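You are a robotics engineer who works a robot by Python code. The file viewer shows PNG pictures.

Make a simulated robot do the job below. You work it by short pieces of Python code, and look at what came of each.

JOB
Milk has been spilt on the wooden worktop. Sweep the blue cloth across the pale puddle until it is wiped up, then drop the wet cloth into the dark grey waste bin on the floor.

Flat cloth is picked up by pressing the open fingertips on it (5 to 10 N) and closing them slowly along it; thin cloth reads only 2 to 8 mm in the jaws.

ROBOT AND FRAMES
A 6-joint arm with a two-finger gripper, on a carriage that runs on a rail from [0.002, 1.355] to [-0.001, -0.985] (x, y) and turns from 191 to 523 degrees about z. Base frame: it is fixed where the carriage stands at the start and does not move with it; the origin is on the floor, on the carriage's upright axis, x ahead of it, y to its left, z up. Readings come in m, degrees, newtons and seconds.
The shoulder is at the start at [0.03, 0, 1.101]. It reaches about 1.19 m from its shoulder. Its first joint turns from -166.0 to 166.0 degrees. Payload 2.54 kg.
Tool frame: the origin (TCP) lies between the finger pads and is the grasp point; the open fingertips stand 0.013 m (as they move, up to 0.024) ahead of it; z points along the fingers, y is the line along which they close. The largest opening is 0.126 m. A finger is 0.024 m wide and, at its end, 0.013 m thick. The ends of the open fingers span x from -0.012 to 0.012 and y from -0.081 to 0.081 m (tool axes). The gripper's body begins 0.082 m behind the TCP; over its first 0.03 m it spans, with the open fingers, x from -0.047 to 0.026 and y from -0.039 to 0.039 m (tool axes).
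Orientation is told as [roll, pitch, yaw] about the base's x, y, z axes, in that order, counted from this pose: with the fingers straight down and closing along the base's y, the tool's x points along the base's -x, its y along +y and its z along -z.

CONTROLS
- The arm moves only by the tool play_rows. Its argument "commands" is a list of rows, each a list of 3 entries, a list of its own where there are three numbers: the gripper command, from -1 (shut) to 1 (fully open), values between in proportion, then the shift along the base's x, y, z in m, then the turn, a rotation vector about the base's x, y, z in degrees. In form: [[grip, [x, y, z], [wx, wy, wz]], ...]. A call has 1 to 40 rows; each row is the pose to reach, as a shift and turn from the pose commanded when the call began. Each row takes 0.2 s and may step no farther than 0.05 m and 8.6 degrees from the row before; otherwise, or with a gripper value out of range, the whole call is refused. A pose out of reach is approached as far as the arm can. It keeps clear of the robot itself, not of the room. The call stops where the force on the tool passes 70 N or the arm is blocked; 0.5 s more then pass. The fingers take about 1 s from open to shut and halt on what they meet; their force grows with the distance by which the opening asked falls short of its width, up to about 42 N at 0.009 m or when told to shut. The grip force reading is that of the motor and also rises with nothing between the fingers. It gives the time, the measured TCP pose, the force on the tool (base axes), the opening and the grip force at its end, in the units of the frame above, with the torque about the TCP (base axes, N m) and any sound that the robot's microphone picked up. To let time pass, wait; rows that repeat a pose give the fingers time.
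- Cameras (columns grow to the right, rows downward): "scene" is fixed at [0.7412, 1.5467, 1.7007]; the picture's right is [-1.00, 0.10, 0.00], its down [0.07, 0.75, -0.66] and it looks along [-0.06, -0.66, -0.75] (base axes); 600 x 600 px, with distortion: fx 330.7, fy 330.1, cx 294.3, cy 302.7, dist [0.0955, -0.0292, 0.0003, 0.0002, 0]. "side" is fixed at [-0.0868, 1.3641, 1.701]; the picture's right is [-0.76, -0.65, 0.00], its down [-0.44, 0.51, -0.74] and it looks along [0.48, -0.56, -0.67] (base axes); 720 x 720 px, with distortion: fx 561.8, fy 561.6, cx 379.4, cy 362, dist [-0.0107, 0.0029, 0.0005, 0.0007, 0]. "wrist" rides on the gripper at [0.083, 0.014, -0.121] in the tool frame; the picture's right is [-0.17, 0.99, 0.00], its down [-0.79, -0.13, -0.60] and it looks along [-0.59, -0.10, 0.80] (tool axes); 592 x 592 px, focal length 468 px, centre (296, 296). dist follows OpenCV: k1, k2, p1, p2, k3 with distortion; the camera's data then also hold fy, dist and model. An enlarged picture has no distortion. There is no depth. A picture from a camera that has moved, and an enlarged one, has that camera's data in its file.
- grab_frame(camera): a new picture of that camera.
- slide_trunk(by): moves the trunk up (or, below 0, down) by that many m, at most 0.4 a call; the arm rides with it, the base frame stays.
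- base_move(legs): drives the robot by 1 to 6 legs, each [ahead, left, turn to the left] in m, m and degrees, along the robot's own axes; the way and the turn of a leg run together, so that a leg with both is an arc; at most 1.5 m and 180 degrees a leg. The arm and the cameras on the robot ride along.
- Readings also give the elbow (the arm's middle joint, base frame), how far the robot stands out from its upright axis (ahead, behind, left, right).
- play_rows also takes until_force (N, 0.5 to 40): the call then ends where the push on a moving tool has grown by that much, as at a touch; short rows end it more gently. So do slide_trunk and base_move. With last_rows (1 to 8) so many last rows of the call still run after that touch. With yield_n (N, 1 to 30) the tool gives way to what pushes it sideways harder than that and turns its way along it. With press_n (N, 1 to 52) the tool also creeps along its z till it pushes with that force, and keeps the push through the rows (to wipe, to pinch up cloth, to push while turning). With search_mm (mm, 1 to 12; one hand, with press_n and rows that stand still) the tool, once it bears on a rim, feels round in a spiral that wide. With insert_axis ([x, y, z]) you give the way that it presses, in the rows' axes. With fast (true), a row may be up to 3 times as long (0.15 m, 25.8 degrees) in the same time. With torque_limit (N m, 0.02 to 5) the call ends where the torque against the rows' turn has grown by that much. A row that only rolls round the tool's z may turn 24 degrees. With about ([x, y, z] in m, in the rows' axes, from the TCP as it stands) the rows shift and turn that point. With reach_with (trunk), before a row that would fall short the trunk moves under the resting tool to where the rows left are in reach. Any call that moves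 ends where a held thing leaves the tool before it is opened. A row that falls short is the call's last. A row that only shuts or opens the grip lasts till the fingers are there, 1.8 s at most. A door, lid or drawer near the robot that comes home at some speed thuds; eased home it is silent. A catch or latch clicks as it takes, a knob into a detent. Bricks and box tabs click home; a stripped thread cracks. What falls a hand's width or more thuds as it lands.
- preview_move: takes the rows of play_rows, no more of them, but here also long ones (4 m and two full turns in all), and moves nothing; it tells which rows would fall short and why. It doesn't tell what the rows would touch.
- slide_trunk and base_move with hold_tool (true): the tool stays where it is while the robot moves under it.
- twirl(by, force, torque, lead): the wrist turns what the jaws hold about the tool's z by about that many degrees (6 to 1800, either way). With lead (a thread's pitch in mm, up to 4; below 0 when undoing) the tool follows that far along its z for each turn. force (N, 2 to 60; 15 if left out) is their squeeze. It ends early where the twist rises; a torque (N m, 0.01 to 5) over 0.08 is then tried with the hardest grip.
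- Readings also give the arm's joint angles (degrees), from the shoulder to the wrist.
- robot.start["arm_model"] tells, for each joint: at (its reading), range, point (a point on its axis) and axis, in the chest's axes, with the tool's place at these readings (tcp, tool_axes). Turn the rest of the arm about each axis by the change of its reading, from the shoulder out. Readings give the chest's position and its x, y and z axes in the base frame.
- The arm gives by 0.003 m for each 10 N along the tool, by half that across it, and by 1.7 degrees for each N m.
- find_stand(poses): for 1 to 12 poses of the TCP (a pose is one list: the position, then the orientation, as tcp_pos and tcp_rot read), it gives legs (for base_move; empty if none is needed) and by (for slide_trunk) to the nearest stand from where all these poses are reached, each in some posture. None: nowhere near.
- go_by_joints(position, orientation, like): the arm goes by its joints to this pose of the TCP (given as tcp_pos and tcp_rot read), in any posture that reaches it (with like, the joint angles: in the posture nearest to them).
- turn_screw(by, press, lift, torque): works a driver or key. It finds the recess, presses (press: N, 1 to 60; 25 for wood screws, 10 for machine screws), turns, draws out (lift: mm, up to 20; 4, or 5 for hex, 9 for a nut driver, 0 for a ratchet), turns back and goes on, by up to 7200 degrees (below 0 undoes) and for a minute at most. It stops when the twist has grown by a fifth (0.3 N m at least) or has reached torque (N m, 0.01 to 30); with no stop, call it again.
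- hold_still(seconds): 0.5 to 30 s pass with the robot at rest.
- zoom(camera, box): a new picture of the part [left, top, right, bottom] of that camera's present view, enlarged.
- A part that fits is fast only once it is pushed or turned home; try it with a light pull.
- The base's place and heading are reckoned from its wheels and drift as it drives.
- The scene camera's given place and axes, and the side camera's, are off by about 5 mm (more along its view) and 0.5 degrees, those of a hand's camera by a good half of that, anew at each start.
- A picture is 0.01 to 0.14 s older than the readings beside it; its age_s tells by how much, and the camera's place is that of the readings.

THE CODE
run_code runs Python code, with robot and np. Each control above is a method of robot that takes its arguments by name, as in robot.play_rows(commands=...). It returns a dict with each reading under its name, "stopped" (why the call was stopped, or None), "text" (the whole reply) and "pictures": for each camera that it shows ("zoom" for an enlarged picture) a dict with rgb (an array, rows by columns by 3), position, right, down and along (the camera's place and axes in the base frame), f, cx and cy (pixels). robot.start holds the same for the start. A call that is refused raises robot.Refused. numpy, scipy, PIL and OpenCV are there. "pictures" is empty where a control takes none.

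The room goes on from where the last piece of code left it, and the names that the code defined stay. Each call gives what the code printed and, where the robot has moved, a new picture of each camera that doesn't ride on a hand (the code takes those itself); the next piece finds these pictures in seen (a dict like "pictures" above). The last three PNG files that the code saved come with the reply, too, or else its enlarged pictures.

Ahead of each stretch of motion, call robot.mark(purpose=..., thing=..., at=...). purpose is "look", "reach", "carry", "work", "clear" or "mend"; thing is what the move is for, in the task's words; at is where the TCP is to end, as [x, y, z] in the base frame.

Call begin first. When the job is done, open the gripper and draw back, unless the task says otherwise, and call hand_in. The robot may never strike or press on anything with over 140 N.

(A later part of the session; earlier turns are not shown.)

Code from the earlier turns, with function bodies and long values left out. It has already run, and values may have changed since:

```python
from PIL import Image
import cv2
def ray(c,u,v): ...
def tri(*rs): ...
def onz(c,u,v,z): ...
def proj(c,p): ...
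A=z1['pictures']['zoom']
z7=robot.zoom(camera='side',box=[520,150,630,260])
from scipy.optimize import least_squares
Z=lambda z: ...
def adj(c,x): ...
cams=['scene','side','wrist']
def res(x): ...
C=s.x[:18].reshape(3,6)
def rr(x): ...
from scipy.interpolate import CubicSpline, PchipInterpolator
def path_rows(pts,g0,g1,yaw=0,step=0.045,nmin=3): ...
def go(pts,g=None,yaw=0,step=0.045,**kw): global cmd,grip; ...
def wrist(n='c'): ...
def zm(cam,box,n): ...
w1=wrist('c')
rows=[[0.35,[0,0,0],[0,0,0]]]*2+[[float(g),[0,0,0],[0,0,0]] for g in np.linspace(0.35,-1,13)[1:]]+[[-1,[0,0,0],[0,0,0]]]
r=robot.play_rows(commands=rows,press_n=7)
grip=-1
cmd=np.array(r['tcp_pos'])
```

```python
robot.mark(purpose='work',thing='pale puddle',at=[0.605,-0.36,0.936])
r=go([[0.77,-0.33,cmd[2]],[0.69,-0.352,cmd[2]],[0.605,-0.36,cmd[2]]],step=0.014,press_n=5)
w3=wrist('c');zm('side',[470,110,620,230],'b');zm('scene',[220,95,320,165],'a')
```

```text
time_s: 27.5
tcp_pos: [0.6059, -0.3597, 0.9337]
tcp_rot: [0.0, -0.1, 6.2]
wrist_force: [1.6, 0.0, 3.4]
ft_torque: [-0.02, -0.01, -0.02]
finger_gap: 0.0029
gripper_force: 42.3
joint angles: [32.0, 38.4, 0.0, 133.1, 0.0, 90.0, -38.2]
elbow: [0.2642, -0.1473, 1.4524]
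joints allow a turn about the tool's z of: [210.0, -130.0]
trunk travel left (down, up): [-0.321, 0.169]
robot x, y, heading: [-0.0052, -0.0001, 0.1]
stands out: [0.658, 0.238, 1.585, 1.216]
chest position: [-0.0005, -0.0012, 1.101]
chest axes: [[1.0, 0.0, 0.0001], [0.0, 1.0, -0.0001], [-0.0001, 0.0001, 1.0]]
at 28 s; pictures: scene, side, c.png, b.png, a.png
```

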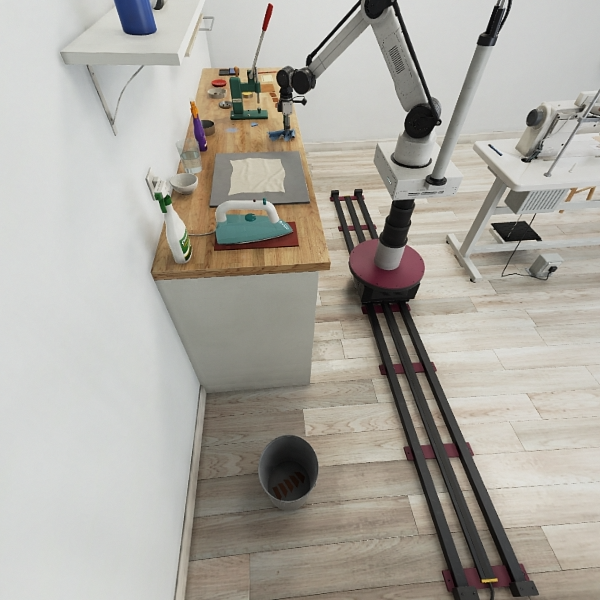

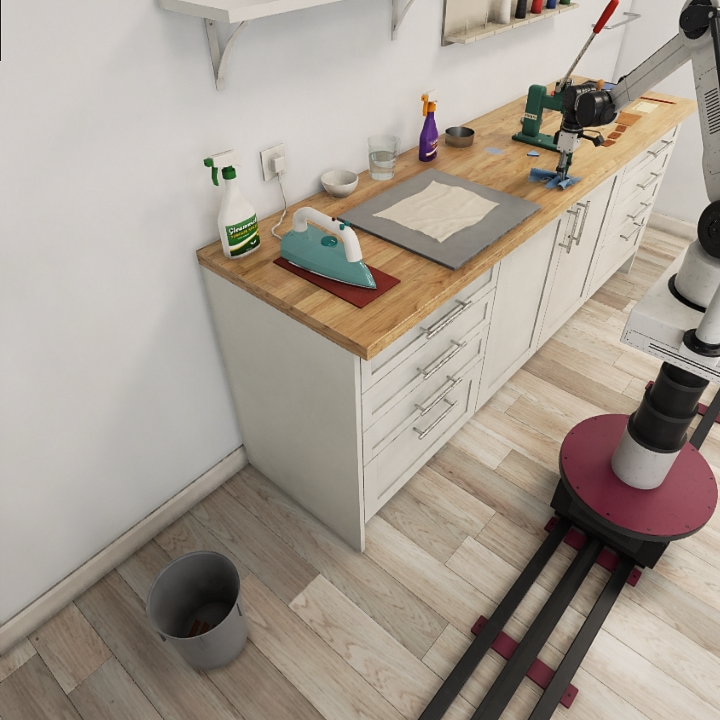

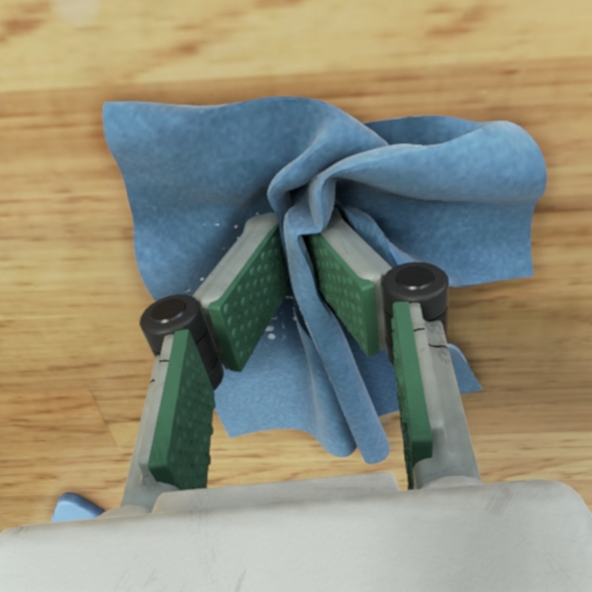

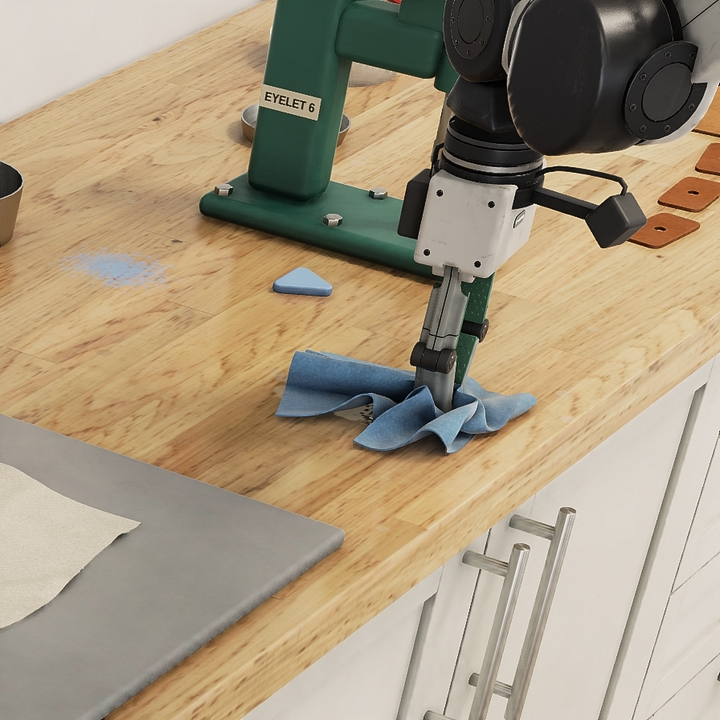

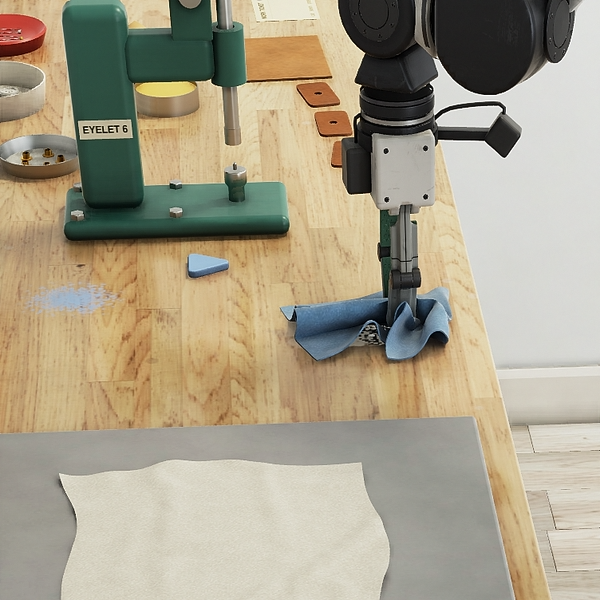

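```python
z=cmd[2]
robot.mark(purpose='work',thing='pale puddle',at=[0.76,-0.30,z])
pts=[[0.598,-0.345],[0.615,-0.325],[0.66,-0.32],[0.70,-0.332],[0.712,-0.358],[0.69,-0.381],[0.64,-0.385],[0.60,-0.386],[0.587,-0.368],[0.605,-0.348],[0.68,-0.343],[0.73,-0.325],[0.77,-0.29]]
r=go([p+[z] for p in pts],step=0.016,press_n=5)
w4=wrist('c');zm('side',[490,135,600,215],'b');zm('scene',[230,105,310,160],'a')
```

```text
time_s: 35.3
tcp_pos: [0.7675, -0.2916, 0.9342]
tcp_rot: [-0.1, 0.1, 6.2]
wrist_force: [-1.9, -1.3, 5.8]
ft_torque: [-0.06, 0.06, -0.06]
finger_gap: 0.0029
gripper_force: 41.7
joint angles: [21.5, 50.2, 0.0, 121.9, -0.2, 90.1, -27.7]
elbow: [0.3507, -0.1249, 1.3881]
joints allow a turn about the tool's z of: [200.0, -140.0]
trunk travel left (down, up): [-0.321, 0.169]
robot x, y, heading: [-0.0052, -0.0001, 0.1]
stands out: [0.818, 0.237, 1.585, 1.216]
chest position: [-0.0008, -0.0013, 1.101]
chest axes: [[1.0, 0.0, 0.0004], [0.0, 1.0, -0.0001], [-0.0004, 0.0001, 1.0]]
at 35 s; pictures: scene, side, c.png, b.png, a.png
```

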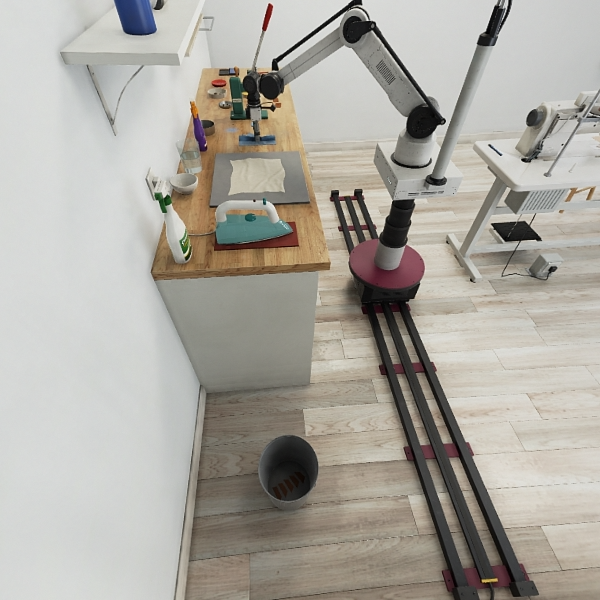

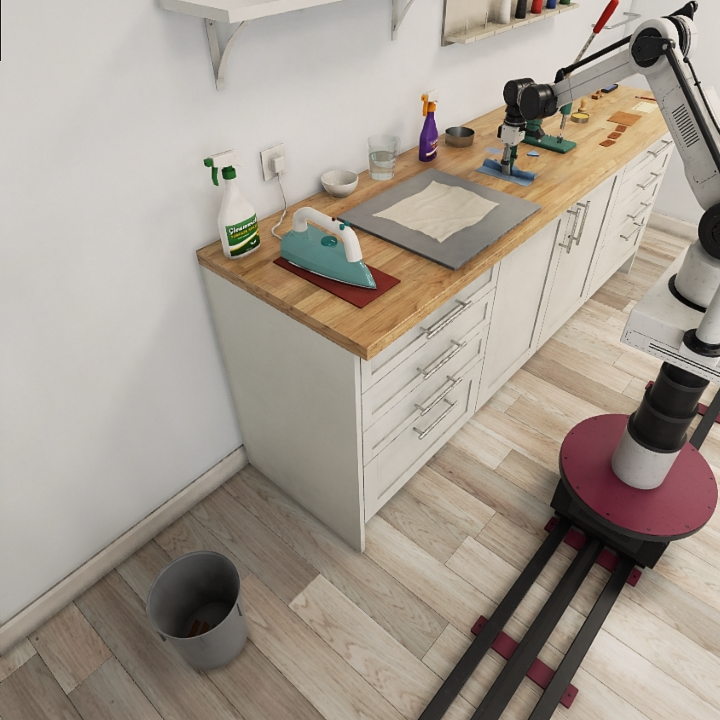

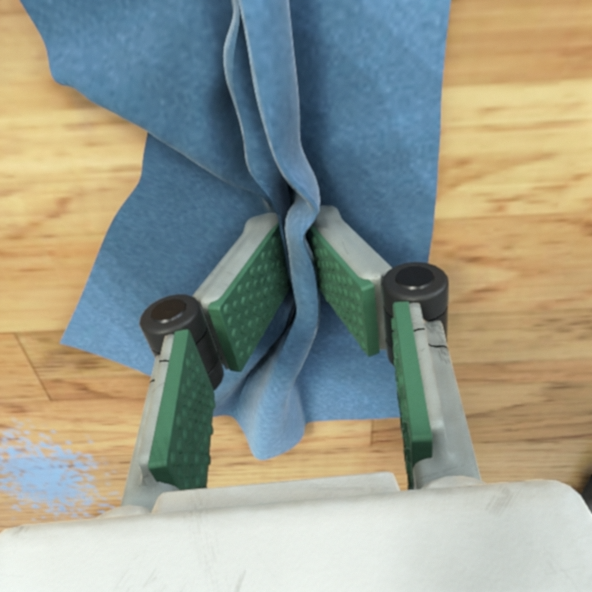

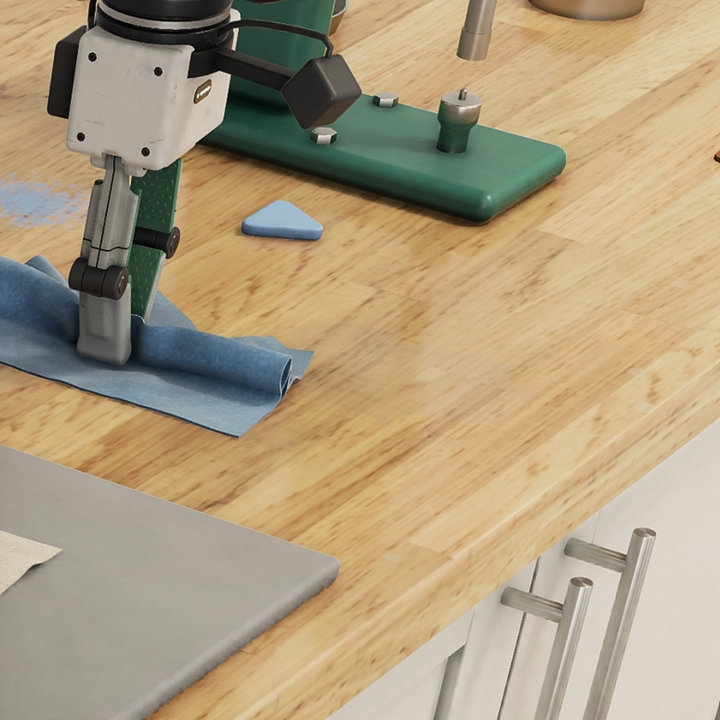

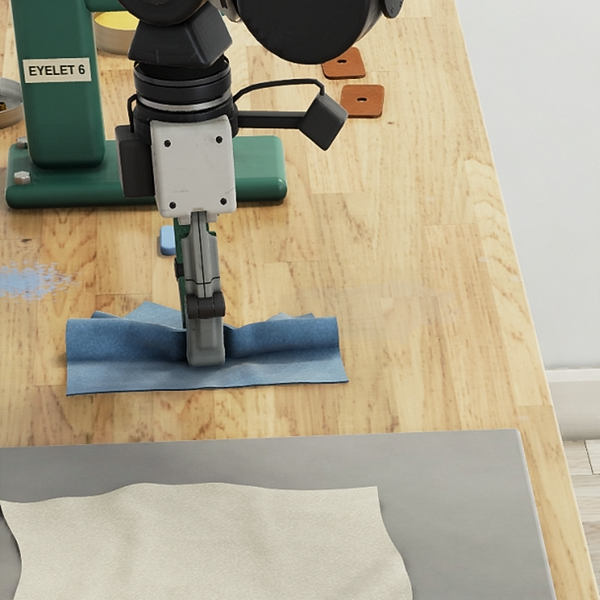

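```python
n7=zm('side',[520,150,630,260],'t')
n1=zm('scene',[200,90,310,200],'t')
def top(c,x0=0.5,x1=0.85,y0=-0.52,y1=-0.2,s=0.0006):
    xs=np.arange(x1,x0,-s);ys=np.arange(y0,y1,s);X,Y=np.meshgrid(xs,ys)
    q=np.stack([X,Y,np.full_like(X,0.910)],-1)-c['position']
    d=q@c['along'];u=c['cx']+c['f']*(q@c['right'])/d;v=c['cy']+c['f']*(q@c['down'])/d
    return cv2.remap(c['rgb'],u.astype('f4'),v.astype('f4'),cv2.INTER_LINEAR)
o7=adj(Z(z7),C[1]);o1=adj(A,C[0])
def cmpim(o,n):
    a=top(o).astype(float);b=top(n).astype(float)
    d=cv2.GaussianBlur(b-a,(0,0),1.5);d-=np.median(d.reshape(-1,3),0)
    return np.hstack([a,b,np.clip(128+d*5,0,255)]).astype('u1')
zm('side',[525,155,580,200],'a');zm('scene',[262,120,298,150],'b')
Image.fromarray(np.vstack([cmpim(o7,n7),cmpim(o1,n1)])).save('c.png')
```

```text
at 35 s; pictures: a.png, b.png, c.png
```

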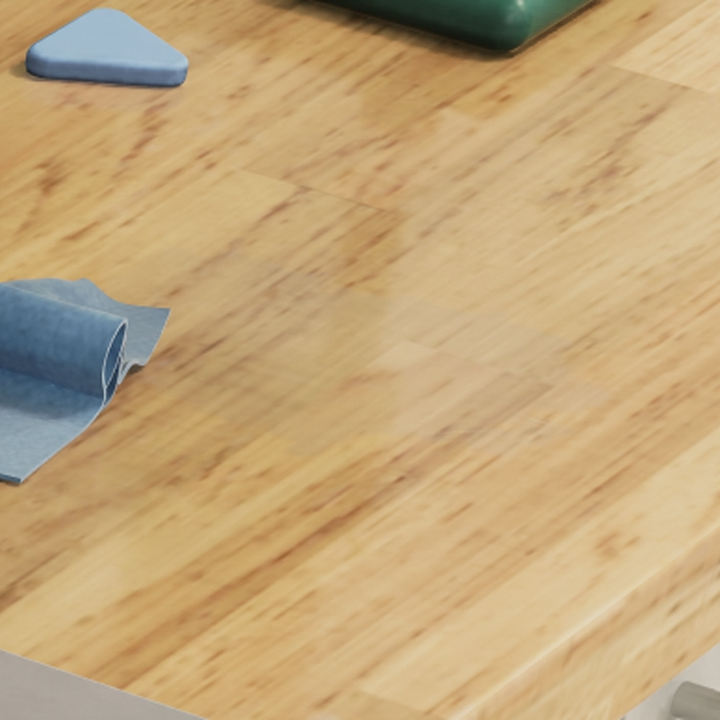

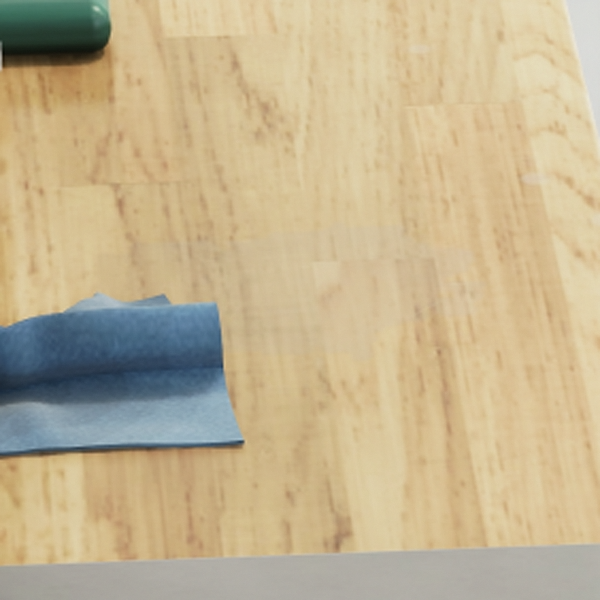

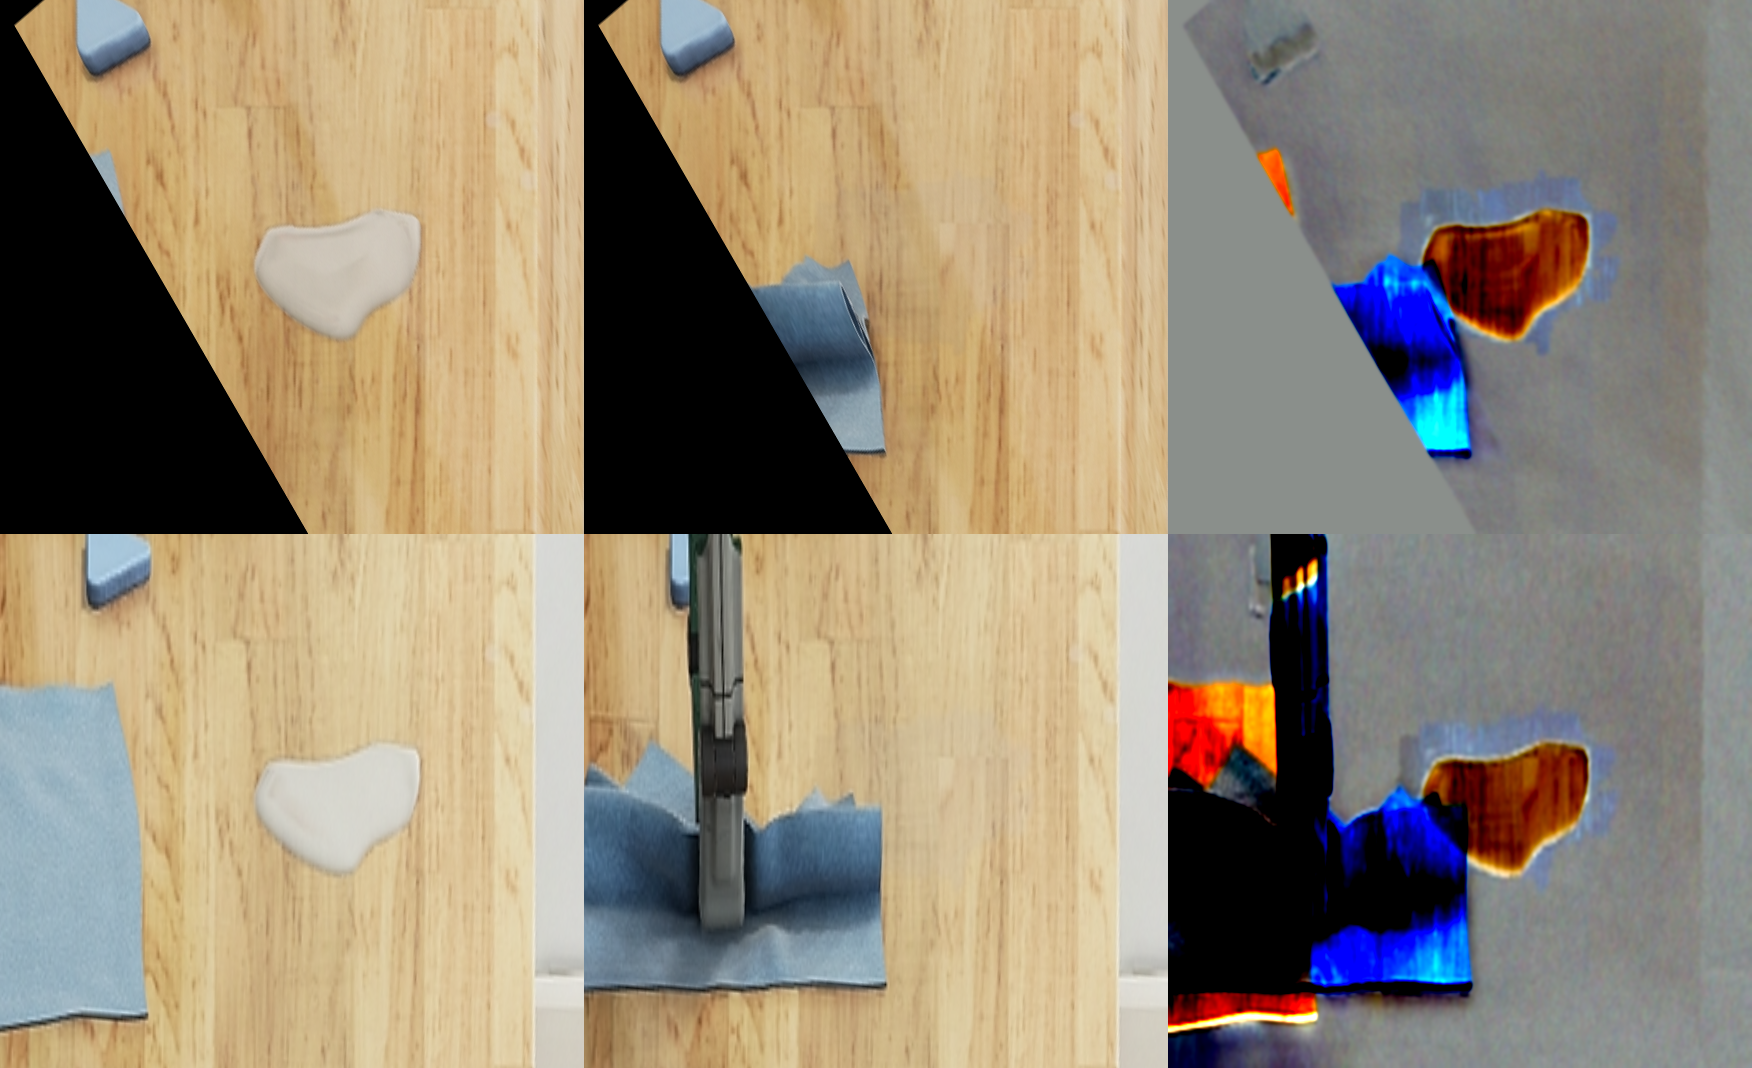

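```python
print('corner rel',onz(w4,62,342,0.912)-cmd)
z=cmd[2]
robot.mark(purpose='work',thing='pale puddle',at=[0.79,-0.285,z])
pts=[[0.70,-0.325],[0.64,-0.333],[0.595,-0.348],[0.585,-0.372],[0.605,-0.39],[0.655,-0.388],[0.70,-0.366],[0.79,-0.285]]
r=go([p+[z] for p in pts],step=0.016,press_n=7)
m7=zm('side',[520,150,630,260],'a')
m1=zm('scene',[200,90,310,200],'b')
Image.fromarray(np.vstack([cmpim(n7,m7),cmpim(o1,m1)])).save('c.png')
```

```text
corner rel [ 0.041  -0.099  -0.0222]
time_s: 42.4
tcp_pos: [0.7906, -0.2854, 0.9338]
tcp_rot: [-0.1, 0.1, 6.2]
wrist_force: [-1.5, -1.5, 7.1]
ft_torque: [-0.04, 0.03, 0.04]
finger_gap: 0.0029
gripper_force: 41.1
joint angles: [20.5, 52.4, 0.0, 119.7, -0.2, 90.1, -26.6]
elbow: [0.3594, -0.1242, 1.3752]
joints allow a turn about the tool's z of: [190.0, -140.0]
trunk travel left (down, up): [-0.321, 0.169]
robot x, y, heading: [-0.0052, -0.0001, 0.1]
stands out: [0.84, 0.238, 1.585, 1.216]
chest position: [-0.0009, -0.0013, 1.101]
chest axes: [[1.0, 0.0, 0.0005], [0.0, 1.0, 0.0], [-0.0005, 0.0, 1.0]]
at 43 s; pictures: scene, side, a.png, b.png, c.png
```

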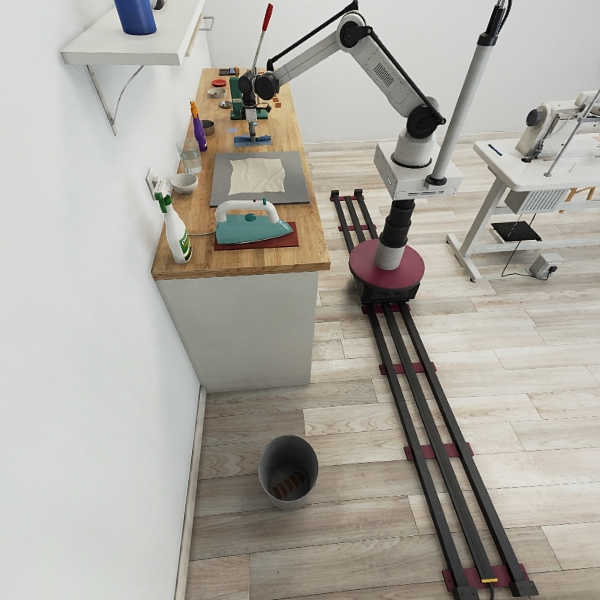

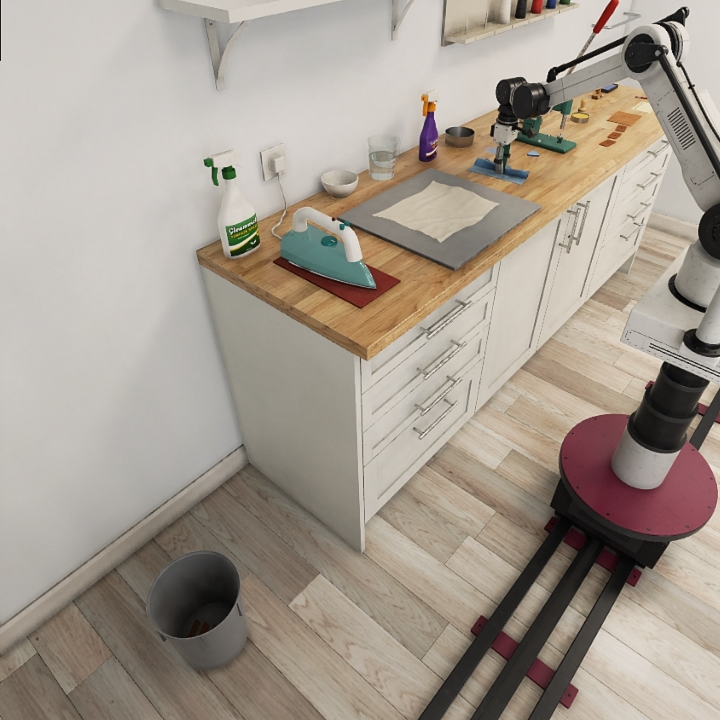

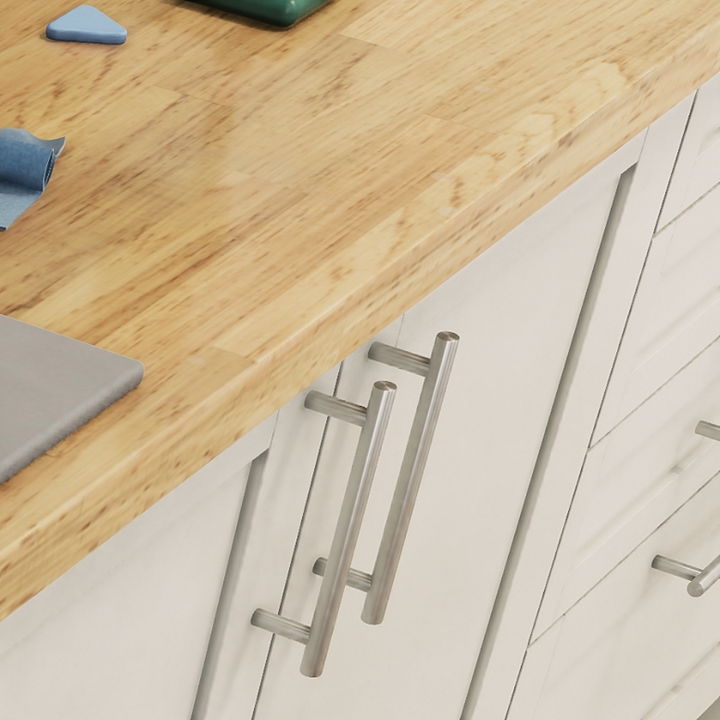

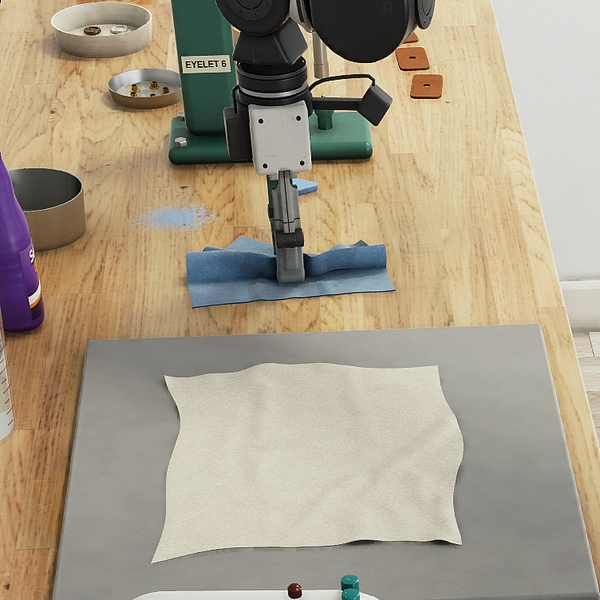

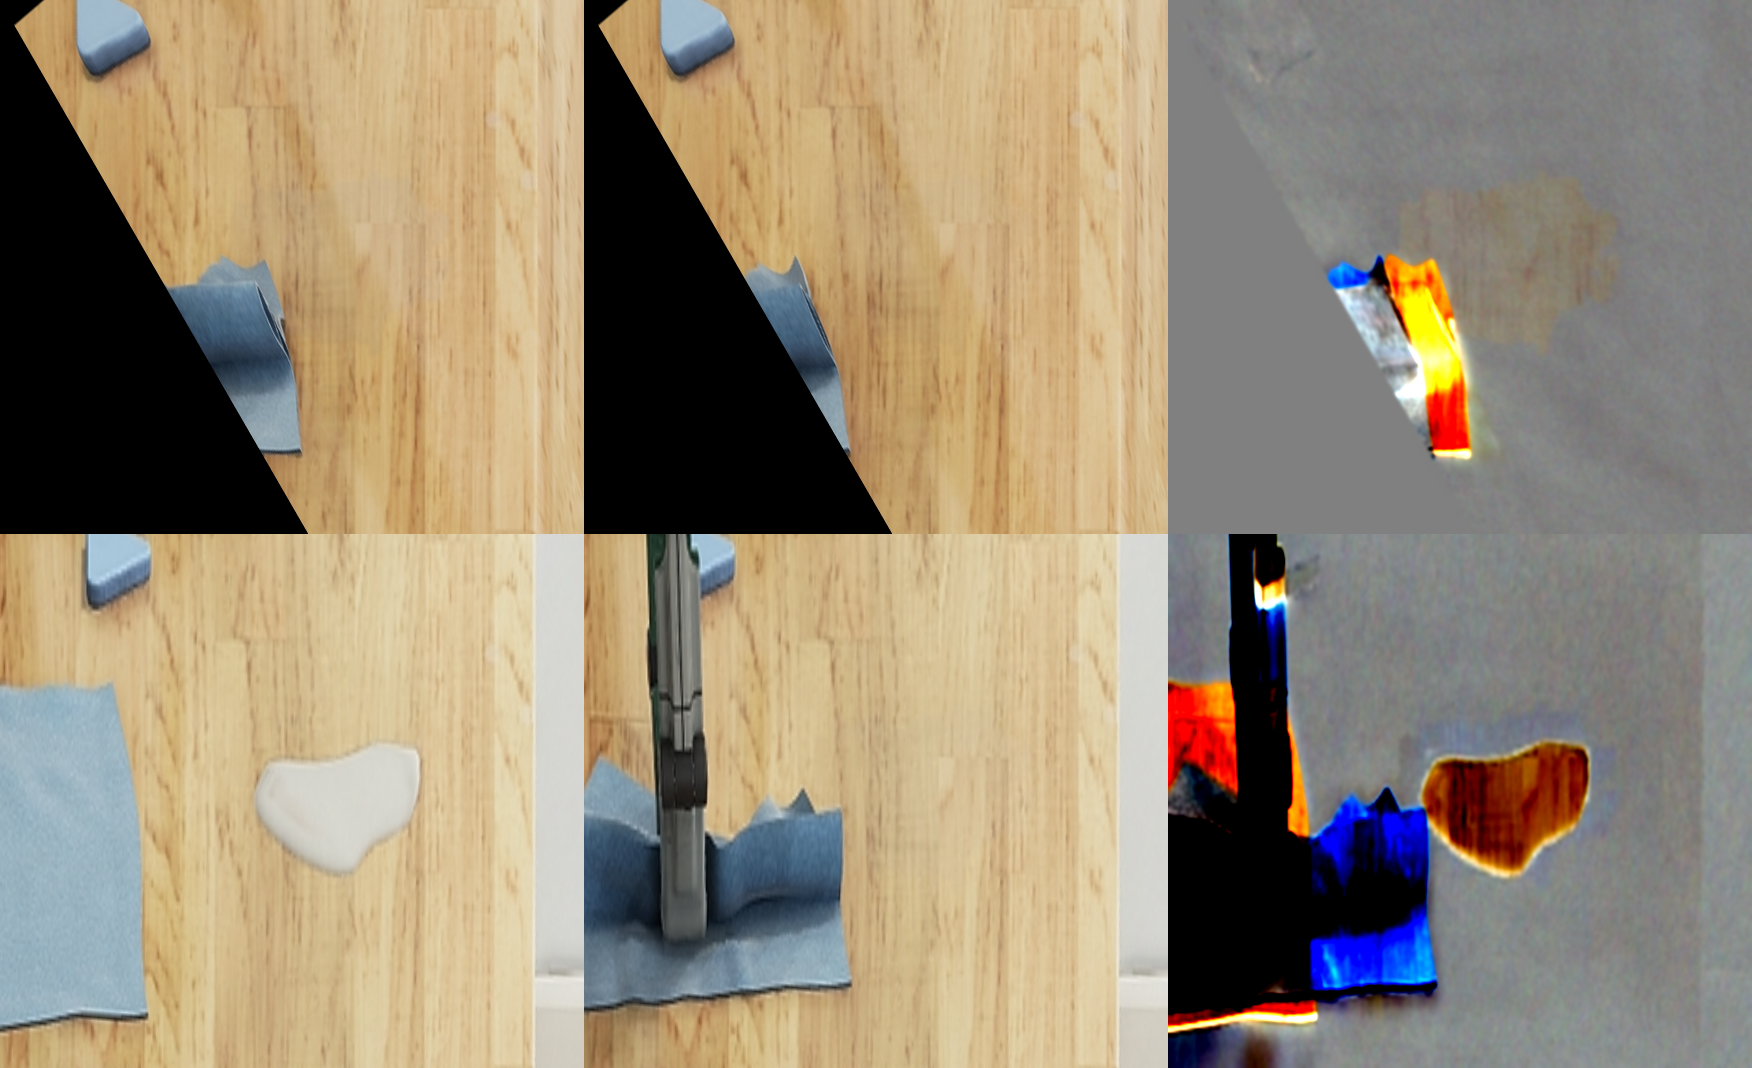

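```python
print(robot.find_stand(poses=[[0.726,1.159,0.38,0,0,6]])['text'])
robot.mark(purpose='carry',thing='wet cloth',at=[0.726,1.159,0.39])
r=go([[0.775,-0.285,1.01],[0.67,-0.26,1.085],[0.44,-0.15,1.10]],step=0.04)
w5=wrist('c');zm('side',[450,90,690,330],'b');k1=zm('scene',[200,90,310,200],'a')
```

```text
legs: [[0.0014, 0.8985, 0.0]]
by: -0.3
time_s: 46.1
tcp_pos: [0.442, -0.1465, 1.0991]
tcp_rot: [0.0, 0.0, 6.2]
wrist_force: [0.5, -3.5, -5.1]
ft_torque: [-0.05, -0.04, -0.03]
finger_gap: 0.0026
gripper_force: 41.6
joint angles: [19.5, -2.0, 0.0, 121.3, 0.0, 90.0, -25.7]
elbow: [0.0151, 0.0062, 1.5481]
joints allow a turn about the tool's z of: [190.0, -140.0]
trunk travel left (down, up): [-0.321, 0.169]
robot x, y, heading: [-0.0052, -0.0001, 0.1]
stands out: [0.49, 0.237, 1.585, 1.216]
chest position: [-0.0004, -0.0013, 1.101]
chest axes: [[1.0, 0.0, 0.0], [0.0, 1.0, 0.0], [0.0, 0.0, 1.0]]
at 47 s; pictures: scene, side, c.png, b.png, a.png
```

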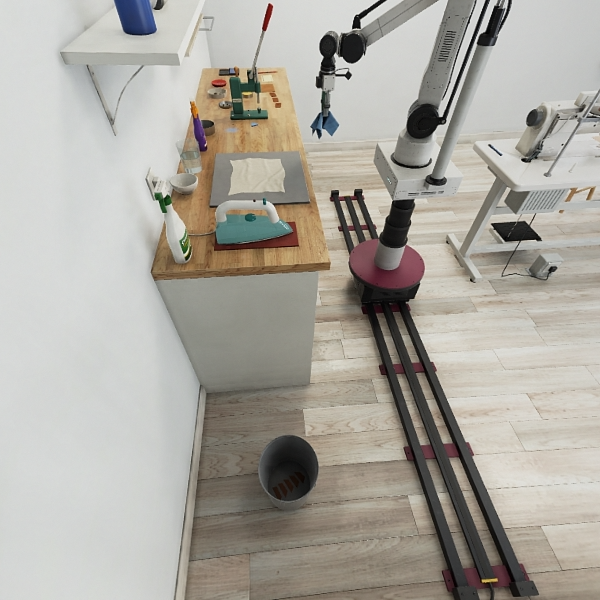

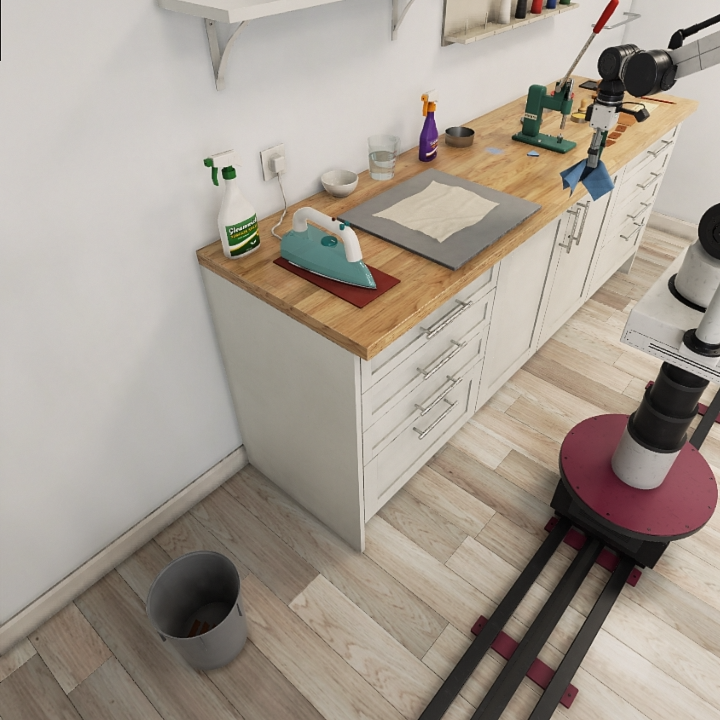

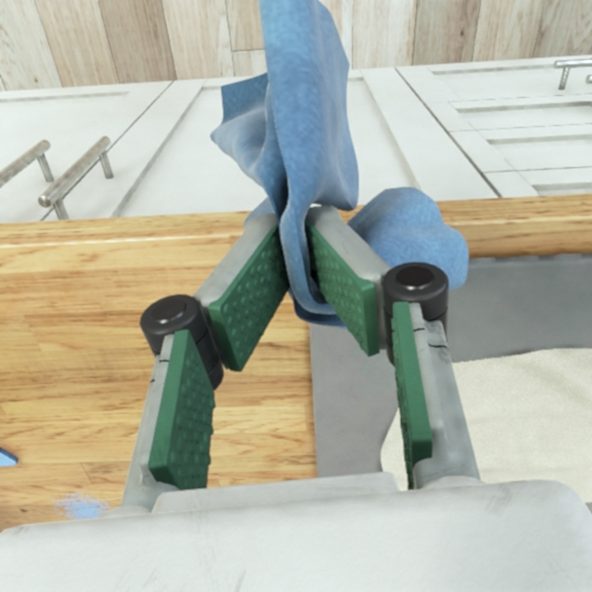

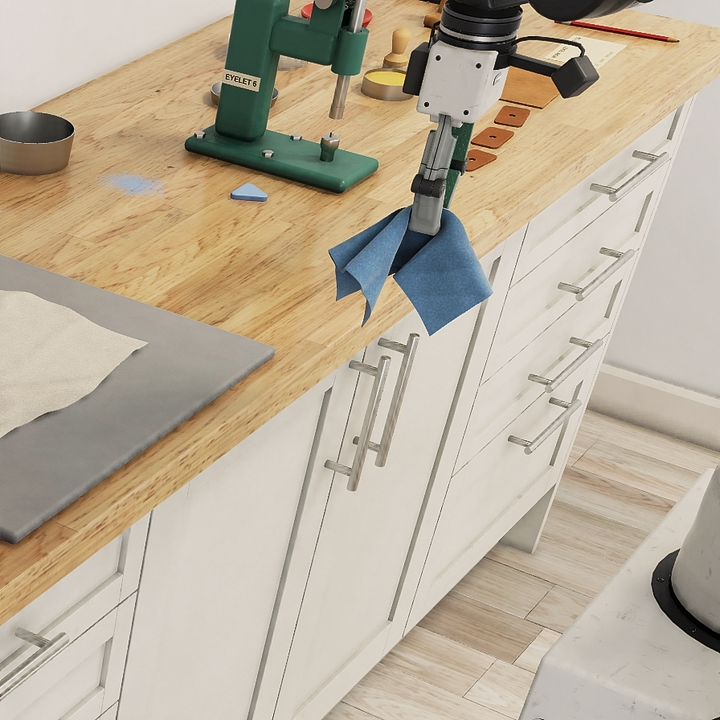

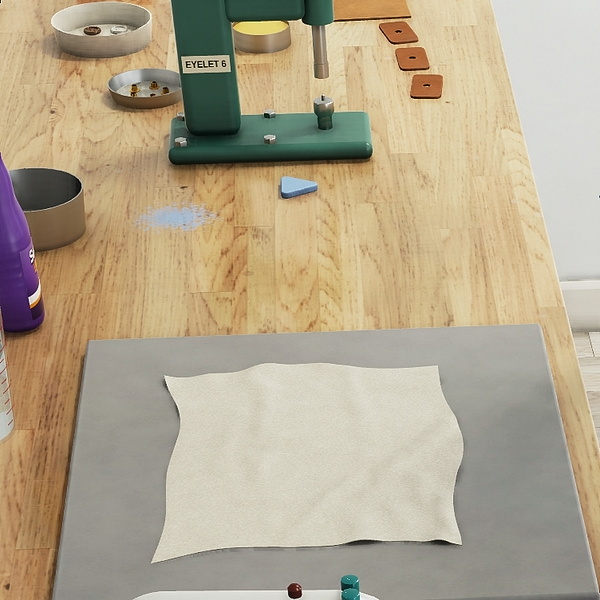

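```python
robot.mark(purpose='carry',thing='wet cloth',at=[0.726,1.159,0.39])
r=robot.base_move(legs=[[0.0014,1.10,0]]);print(r['text'])
if not r['stopped'] and r['tcp_pos'][1]>0.9 and r['finger_gap']>0.0015:
    r=robot.slide_trunk(by=-0.3);print(r['text'])
cmd=np.array(r['tcp_pos'])
print(robot.preview_move(commands=path_rows([[0.64,1.10,0.66],[0.726,1.159,0.47],[0.726,1.159,0.38]],-1,-1))['text'])
w6=wrist('c')
```

```text
time_s: 52.8
tcp_pos: [0.4462, 0.981, 1.0983]
tcp_rot: [0.0, 0.1, 7.4]
wrist_force: [1.0, 0.0, -0.6]
ft_torque: [0.03, 0.0, -0.02]
finger_gap: 0.0026
gripper_force: 41.7
joint angles: [19.6, -2.0, 0.0, 121.3, 0.0, 90.0, -25.7]
elbow: [0.0181, 1.121, 1.5466]
trunk travel left (down, up): [-0.321, 0.169]
robot x, y, heading: [0.0035, 1.1155, 1.4]
stands out: [0.49, 0.238, 0.471, 2.335]
chest position: [0.0017, 1.1171, 1.1004]
chest axes: [[0.9997, 0.024, 0.0001], [-0.024, 0.9997, -0.0002], [-0.0001, 0.0002, 1.0]]
time_s: 57.2
tcp_pos: [0.4474, 0.9819, 0.7988]
tcp_rot: [0.0, 0.1, 7.4]
wrist_force: [-0.6, 0.2, -0.2]
ft_torque: [0.02, -0.02, -0.01]
finger_gap: 0.0026
gripper_force: 41.2
joint angles: [19.6, -2.0, 0.0, 121.2, 0.0, 90.0, -25.7]
elbow: [0.0194, 1.1215, 1.25]
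trunk travel left (down, up): [-0.021, 0.469]
robot x, y, heading: [0.0035, 1.1157, 1.4]
stands out: [0.49, 0.238, 0.471, 2.335]
chest position: [0.003, 1.1158, 0.8016]
chest axes: [[0.9997, 0.024, 0.0], [-0.024, 0.9997, 0.0], [0.0, 0.0, 1.0]]
every row is in reach
at 57 s; pictures: scene, side, c.png
```

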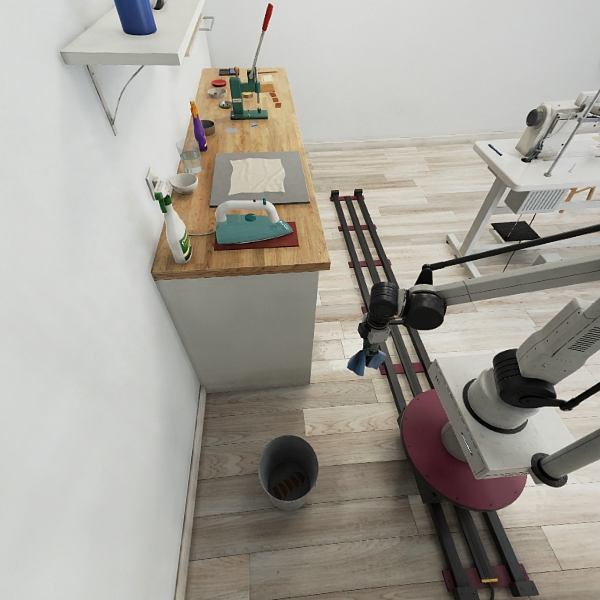

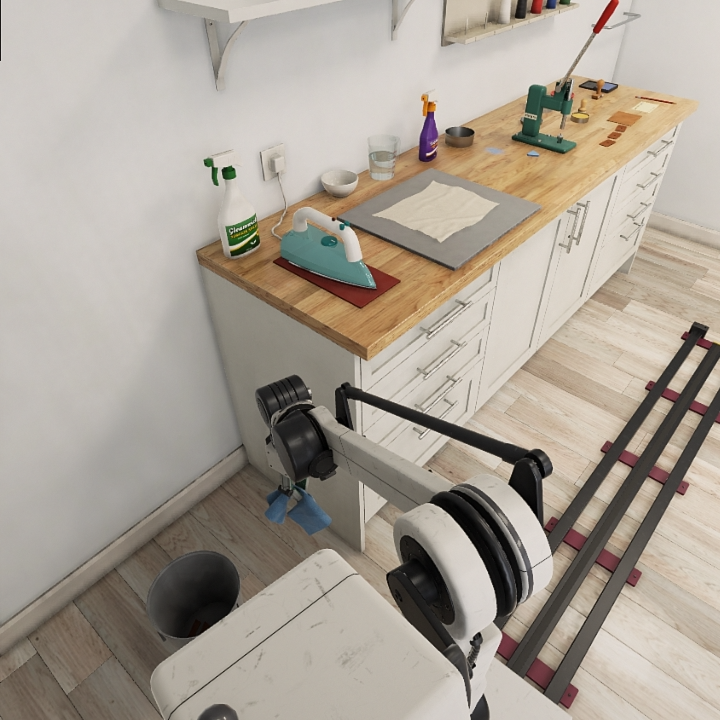

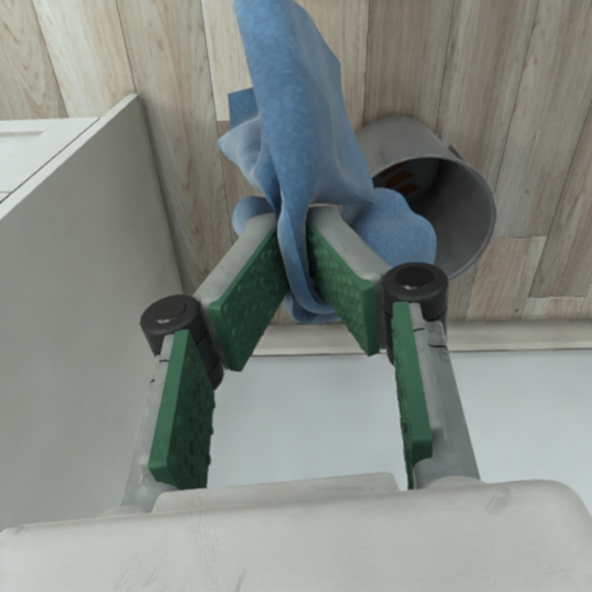

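```python
rp=np.array([onz(w6,u,v,0.27) for u,v in [(375,174),(400,160),(430,155),(465,165),(488,185),(496,212),(488,245),(470,267),(450,280)]])
f=least_squares(lambda x:np.linalg.norm(rp[:,:2]-x,axis=1)-0.119,[.72,1.16]);print(f.x,f.fun.round(3))
```

```text
[0.72248431 1.16093824] [-0.001  0.001  0.001 -0.002 -0.     0.     0.001  0.    -0.001]
at 57 s; pictures: none, as the robot has not moved
```

```python
robot.mark(purpose='carry',thing='wet cloth',at=[0.723,1.160,0.37])
r=go([[0.64,1.105,0.66],[0.72,1.158,0.47],[0.723,1.160,0.37]],step=0.042)
w7=wrist('c');zm('scene',[225,400,355,530],'a');zm('side',[105,495,295,685],'b')
```

```text
time_s: 61.1
tcp_pos: [0.7249, 1.1602, 0.3681]
tcp_rot: [0.0, 0.1, 7.5]
wrist_force: [0.5, 0.4, -1.0]
ft_torque: [0.01, 0.02, 0.0]
finger_gap: 0.0026
gripper_force: 41.5
joint angles: [-2.1, 67.1, 0.0, 154.0, 0.0, 90.0, -4.1]
elbow: [0.445, 1.1441, 0.9725]
joints allow a turn about the tool's z of: [170.0, -160.0]
trunk travel left (down, up): [-0.021, 0.469]
robot x, y, heading: [0.0035, 1.1157, 1.4]
stands out: [0.771, 0.237, 0.471, 2.335]
chest position: [0.0031, 1.1158, 0.8016]
chest axes: [[0.9997, 0.024, 0.0], [-0.024, 0.9997, 0.0], [0.0, 0.0, 1.0]]
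at 61 s; pictures: scene, side, c.png, a.png, b.png
```

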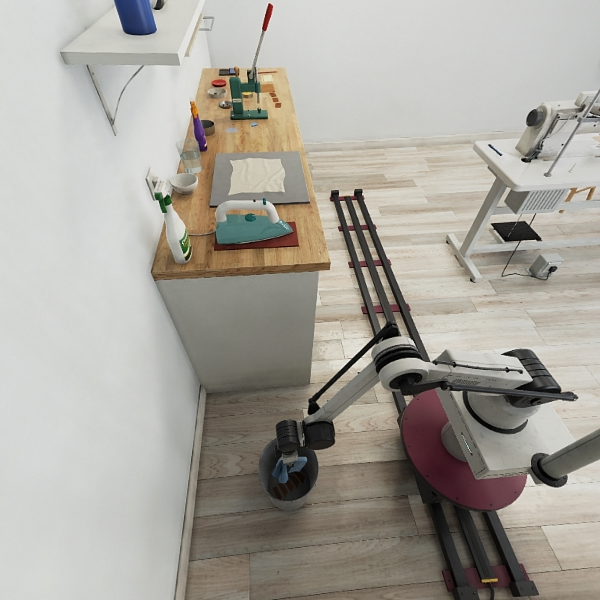

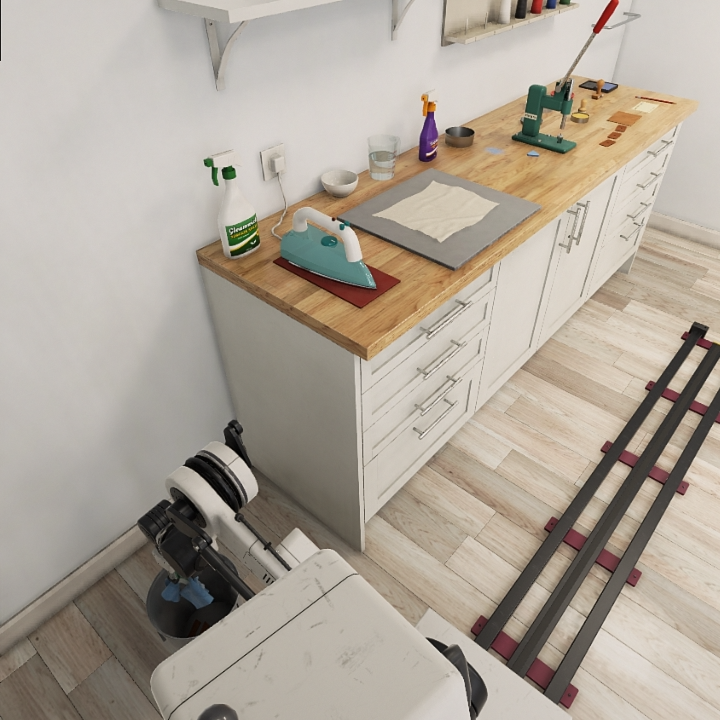

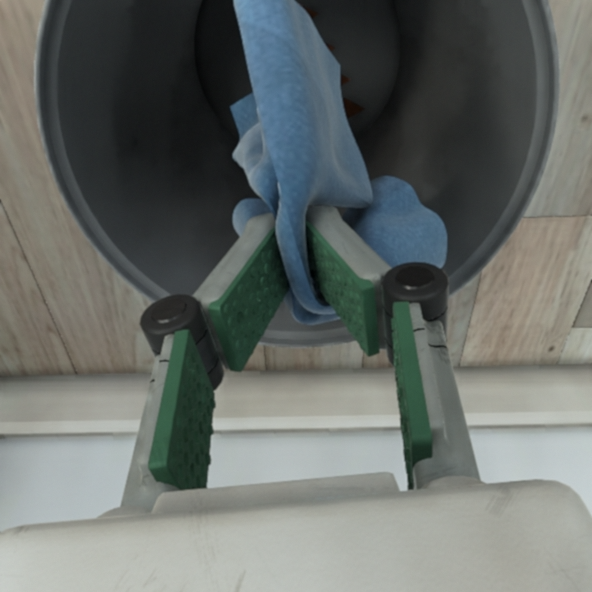

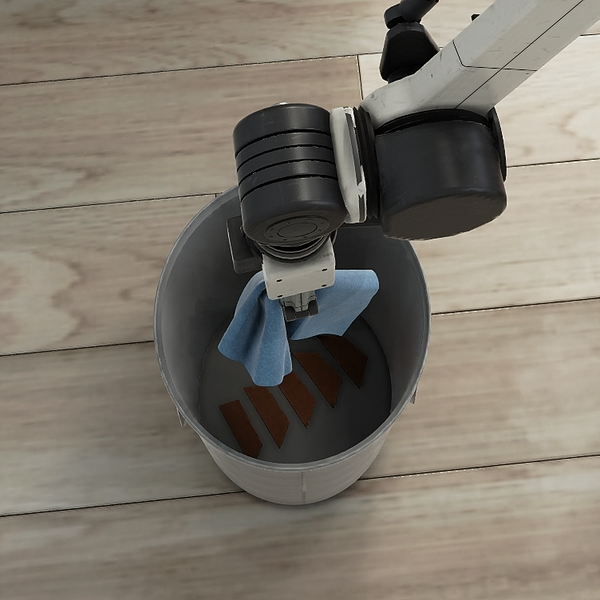

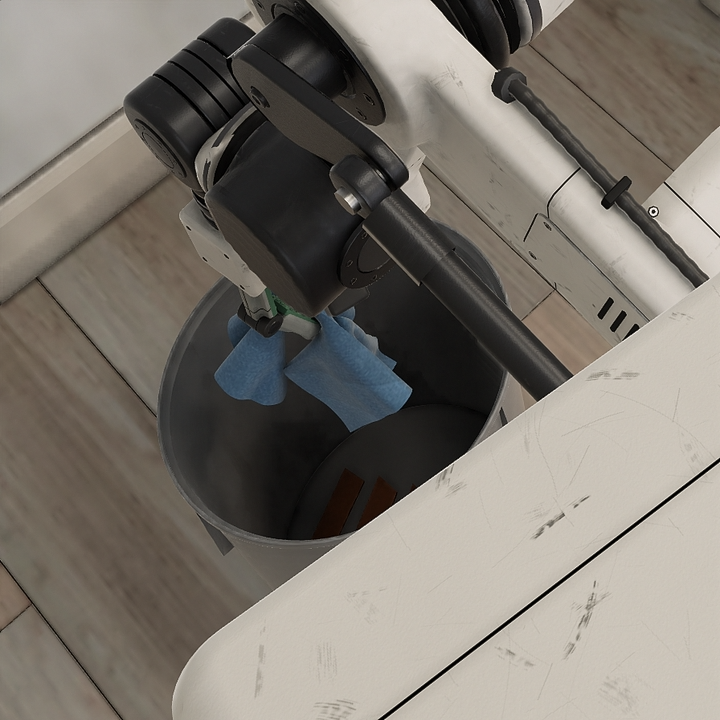

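```python
robot.mark(purpose='clear',thing='wet cloth',at=[0.723,1.160,0.37])
r=robot.play_rows(commands=[[1,[0,0,0],[0,0,0]]]);grip=1;print(r['text'])
w8=wrist('c');zm('scene',[225,400,355,530],'a')
```

```text
time_s: 62.8
tcp_pos: [0.725, 1.1601, 0.3681]
tcp_rot: [0.0, 0.1, 7.5]
wrist_force: [-0.2, -0.7, 0.3]
mean force: [0.01, -0.03, -0.08]
ft_torque: [0.05, 0.01, 0.02]
finger_gap: 0.1242
gripper_force: 0.1
joint angles: [-2.1, 67.1, 0.0, 154.0, 0.0, 90.0, -4.1]
elbow: [0.445, 1.1441, 0.9725]
joints allow a turn about the tool's z of: [170.0, -160.0]
trunk travel left (down, up): [-0.021, 0.469]
robot x, y, heading: [0.0035, 1.1157, 1.4]
stands out: [0.771, 0.237, 0.471, 2.335]
chest position: [0.003, 1.1158, 0.8015]
chest axes: [[0.9997, 0.024, 0.0], [-0.024, 0.9997, 0.0], [0.0, 0.0, 1.0]]
at 63 s; pictures: scene, side, c.png, a.png
```

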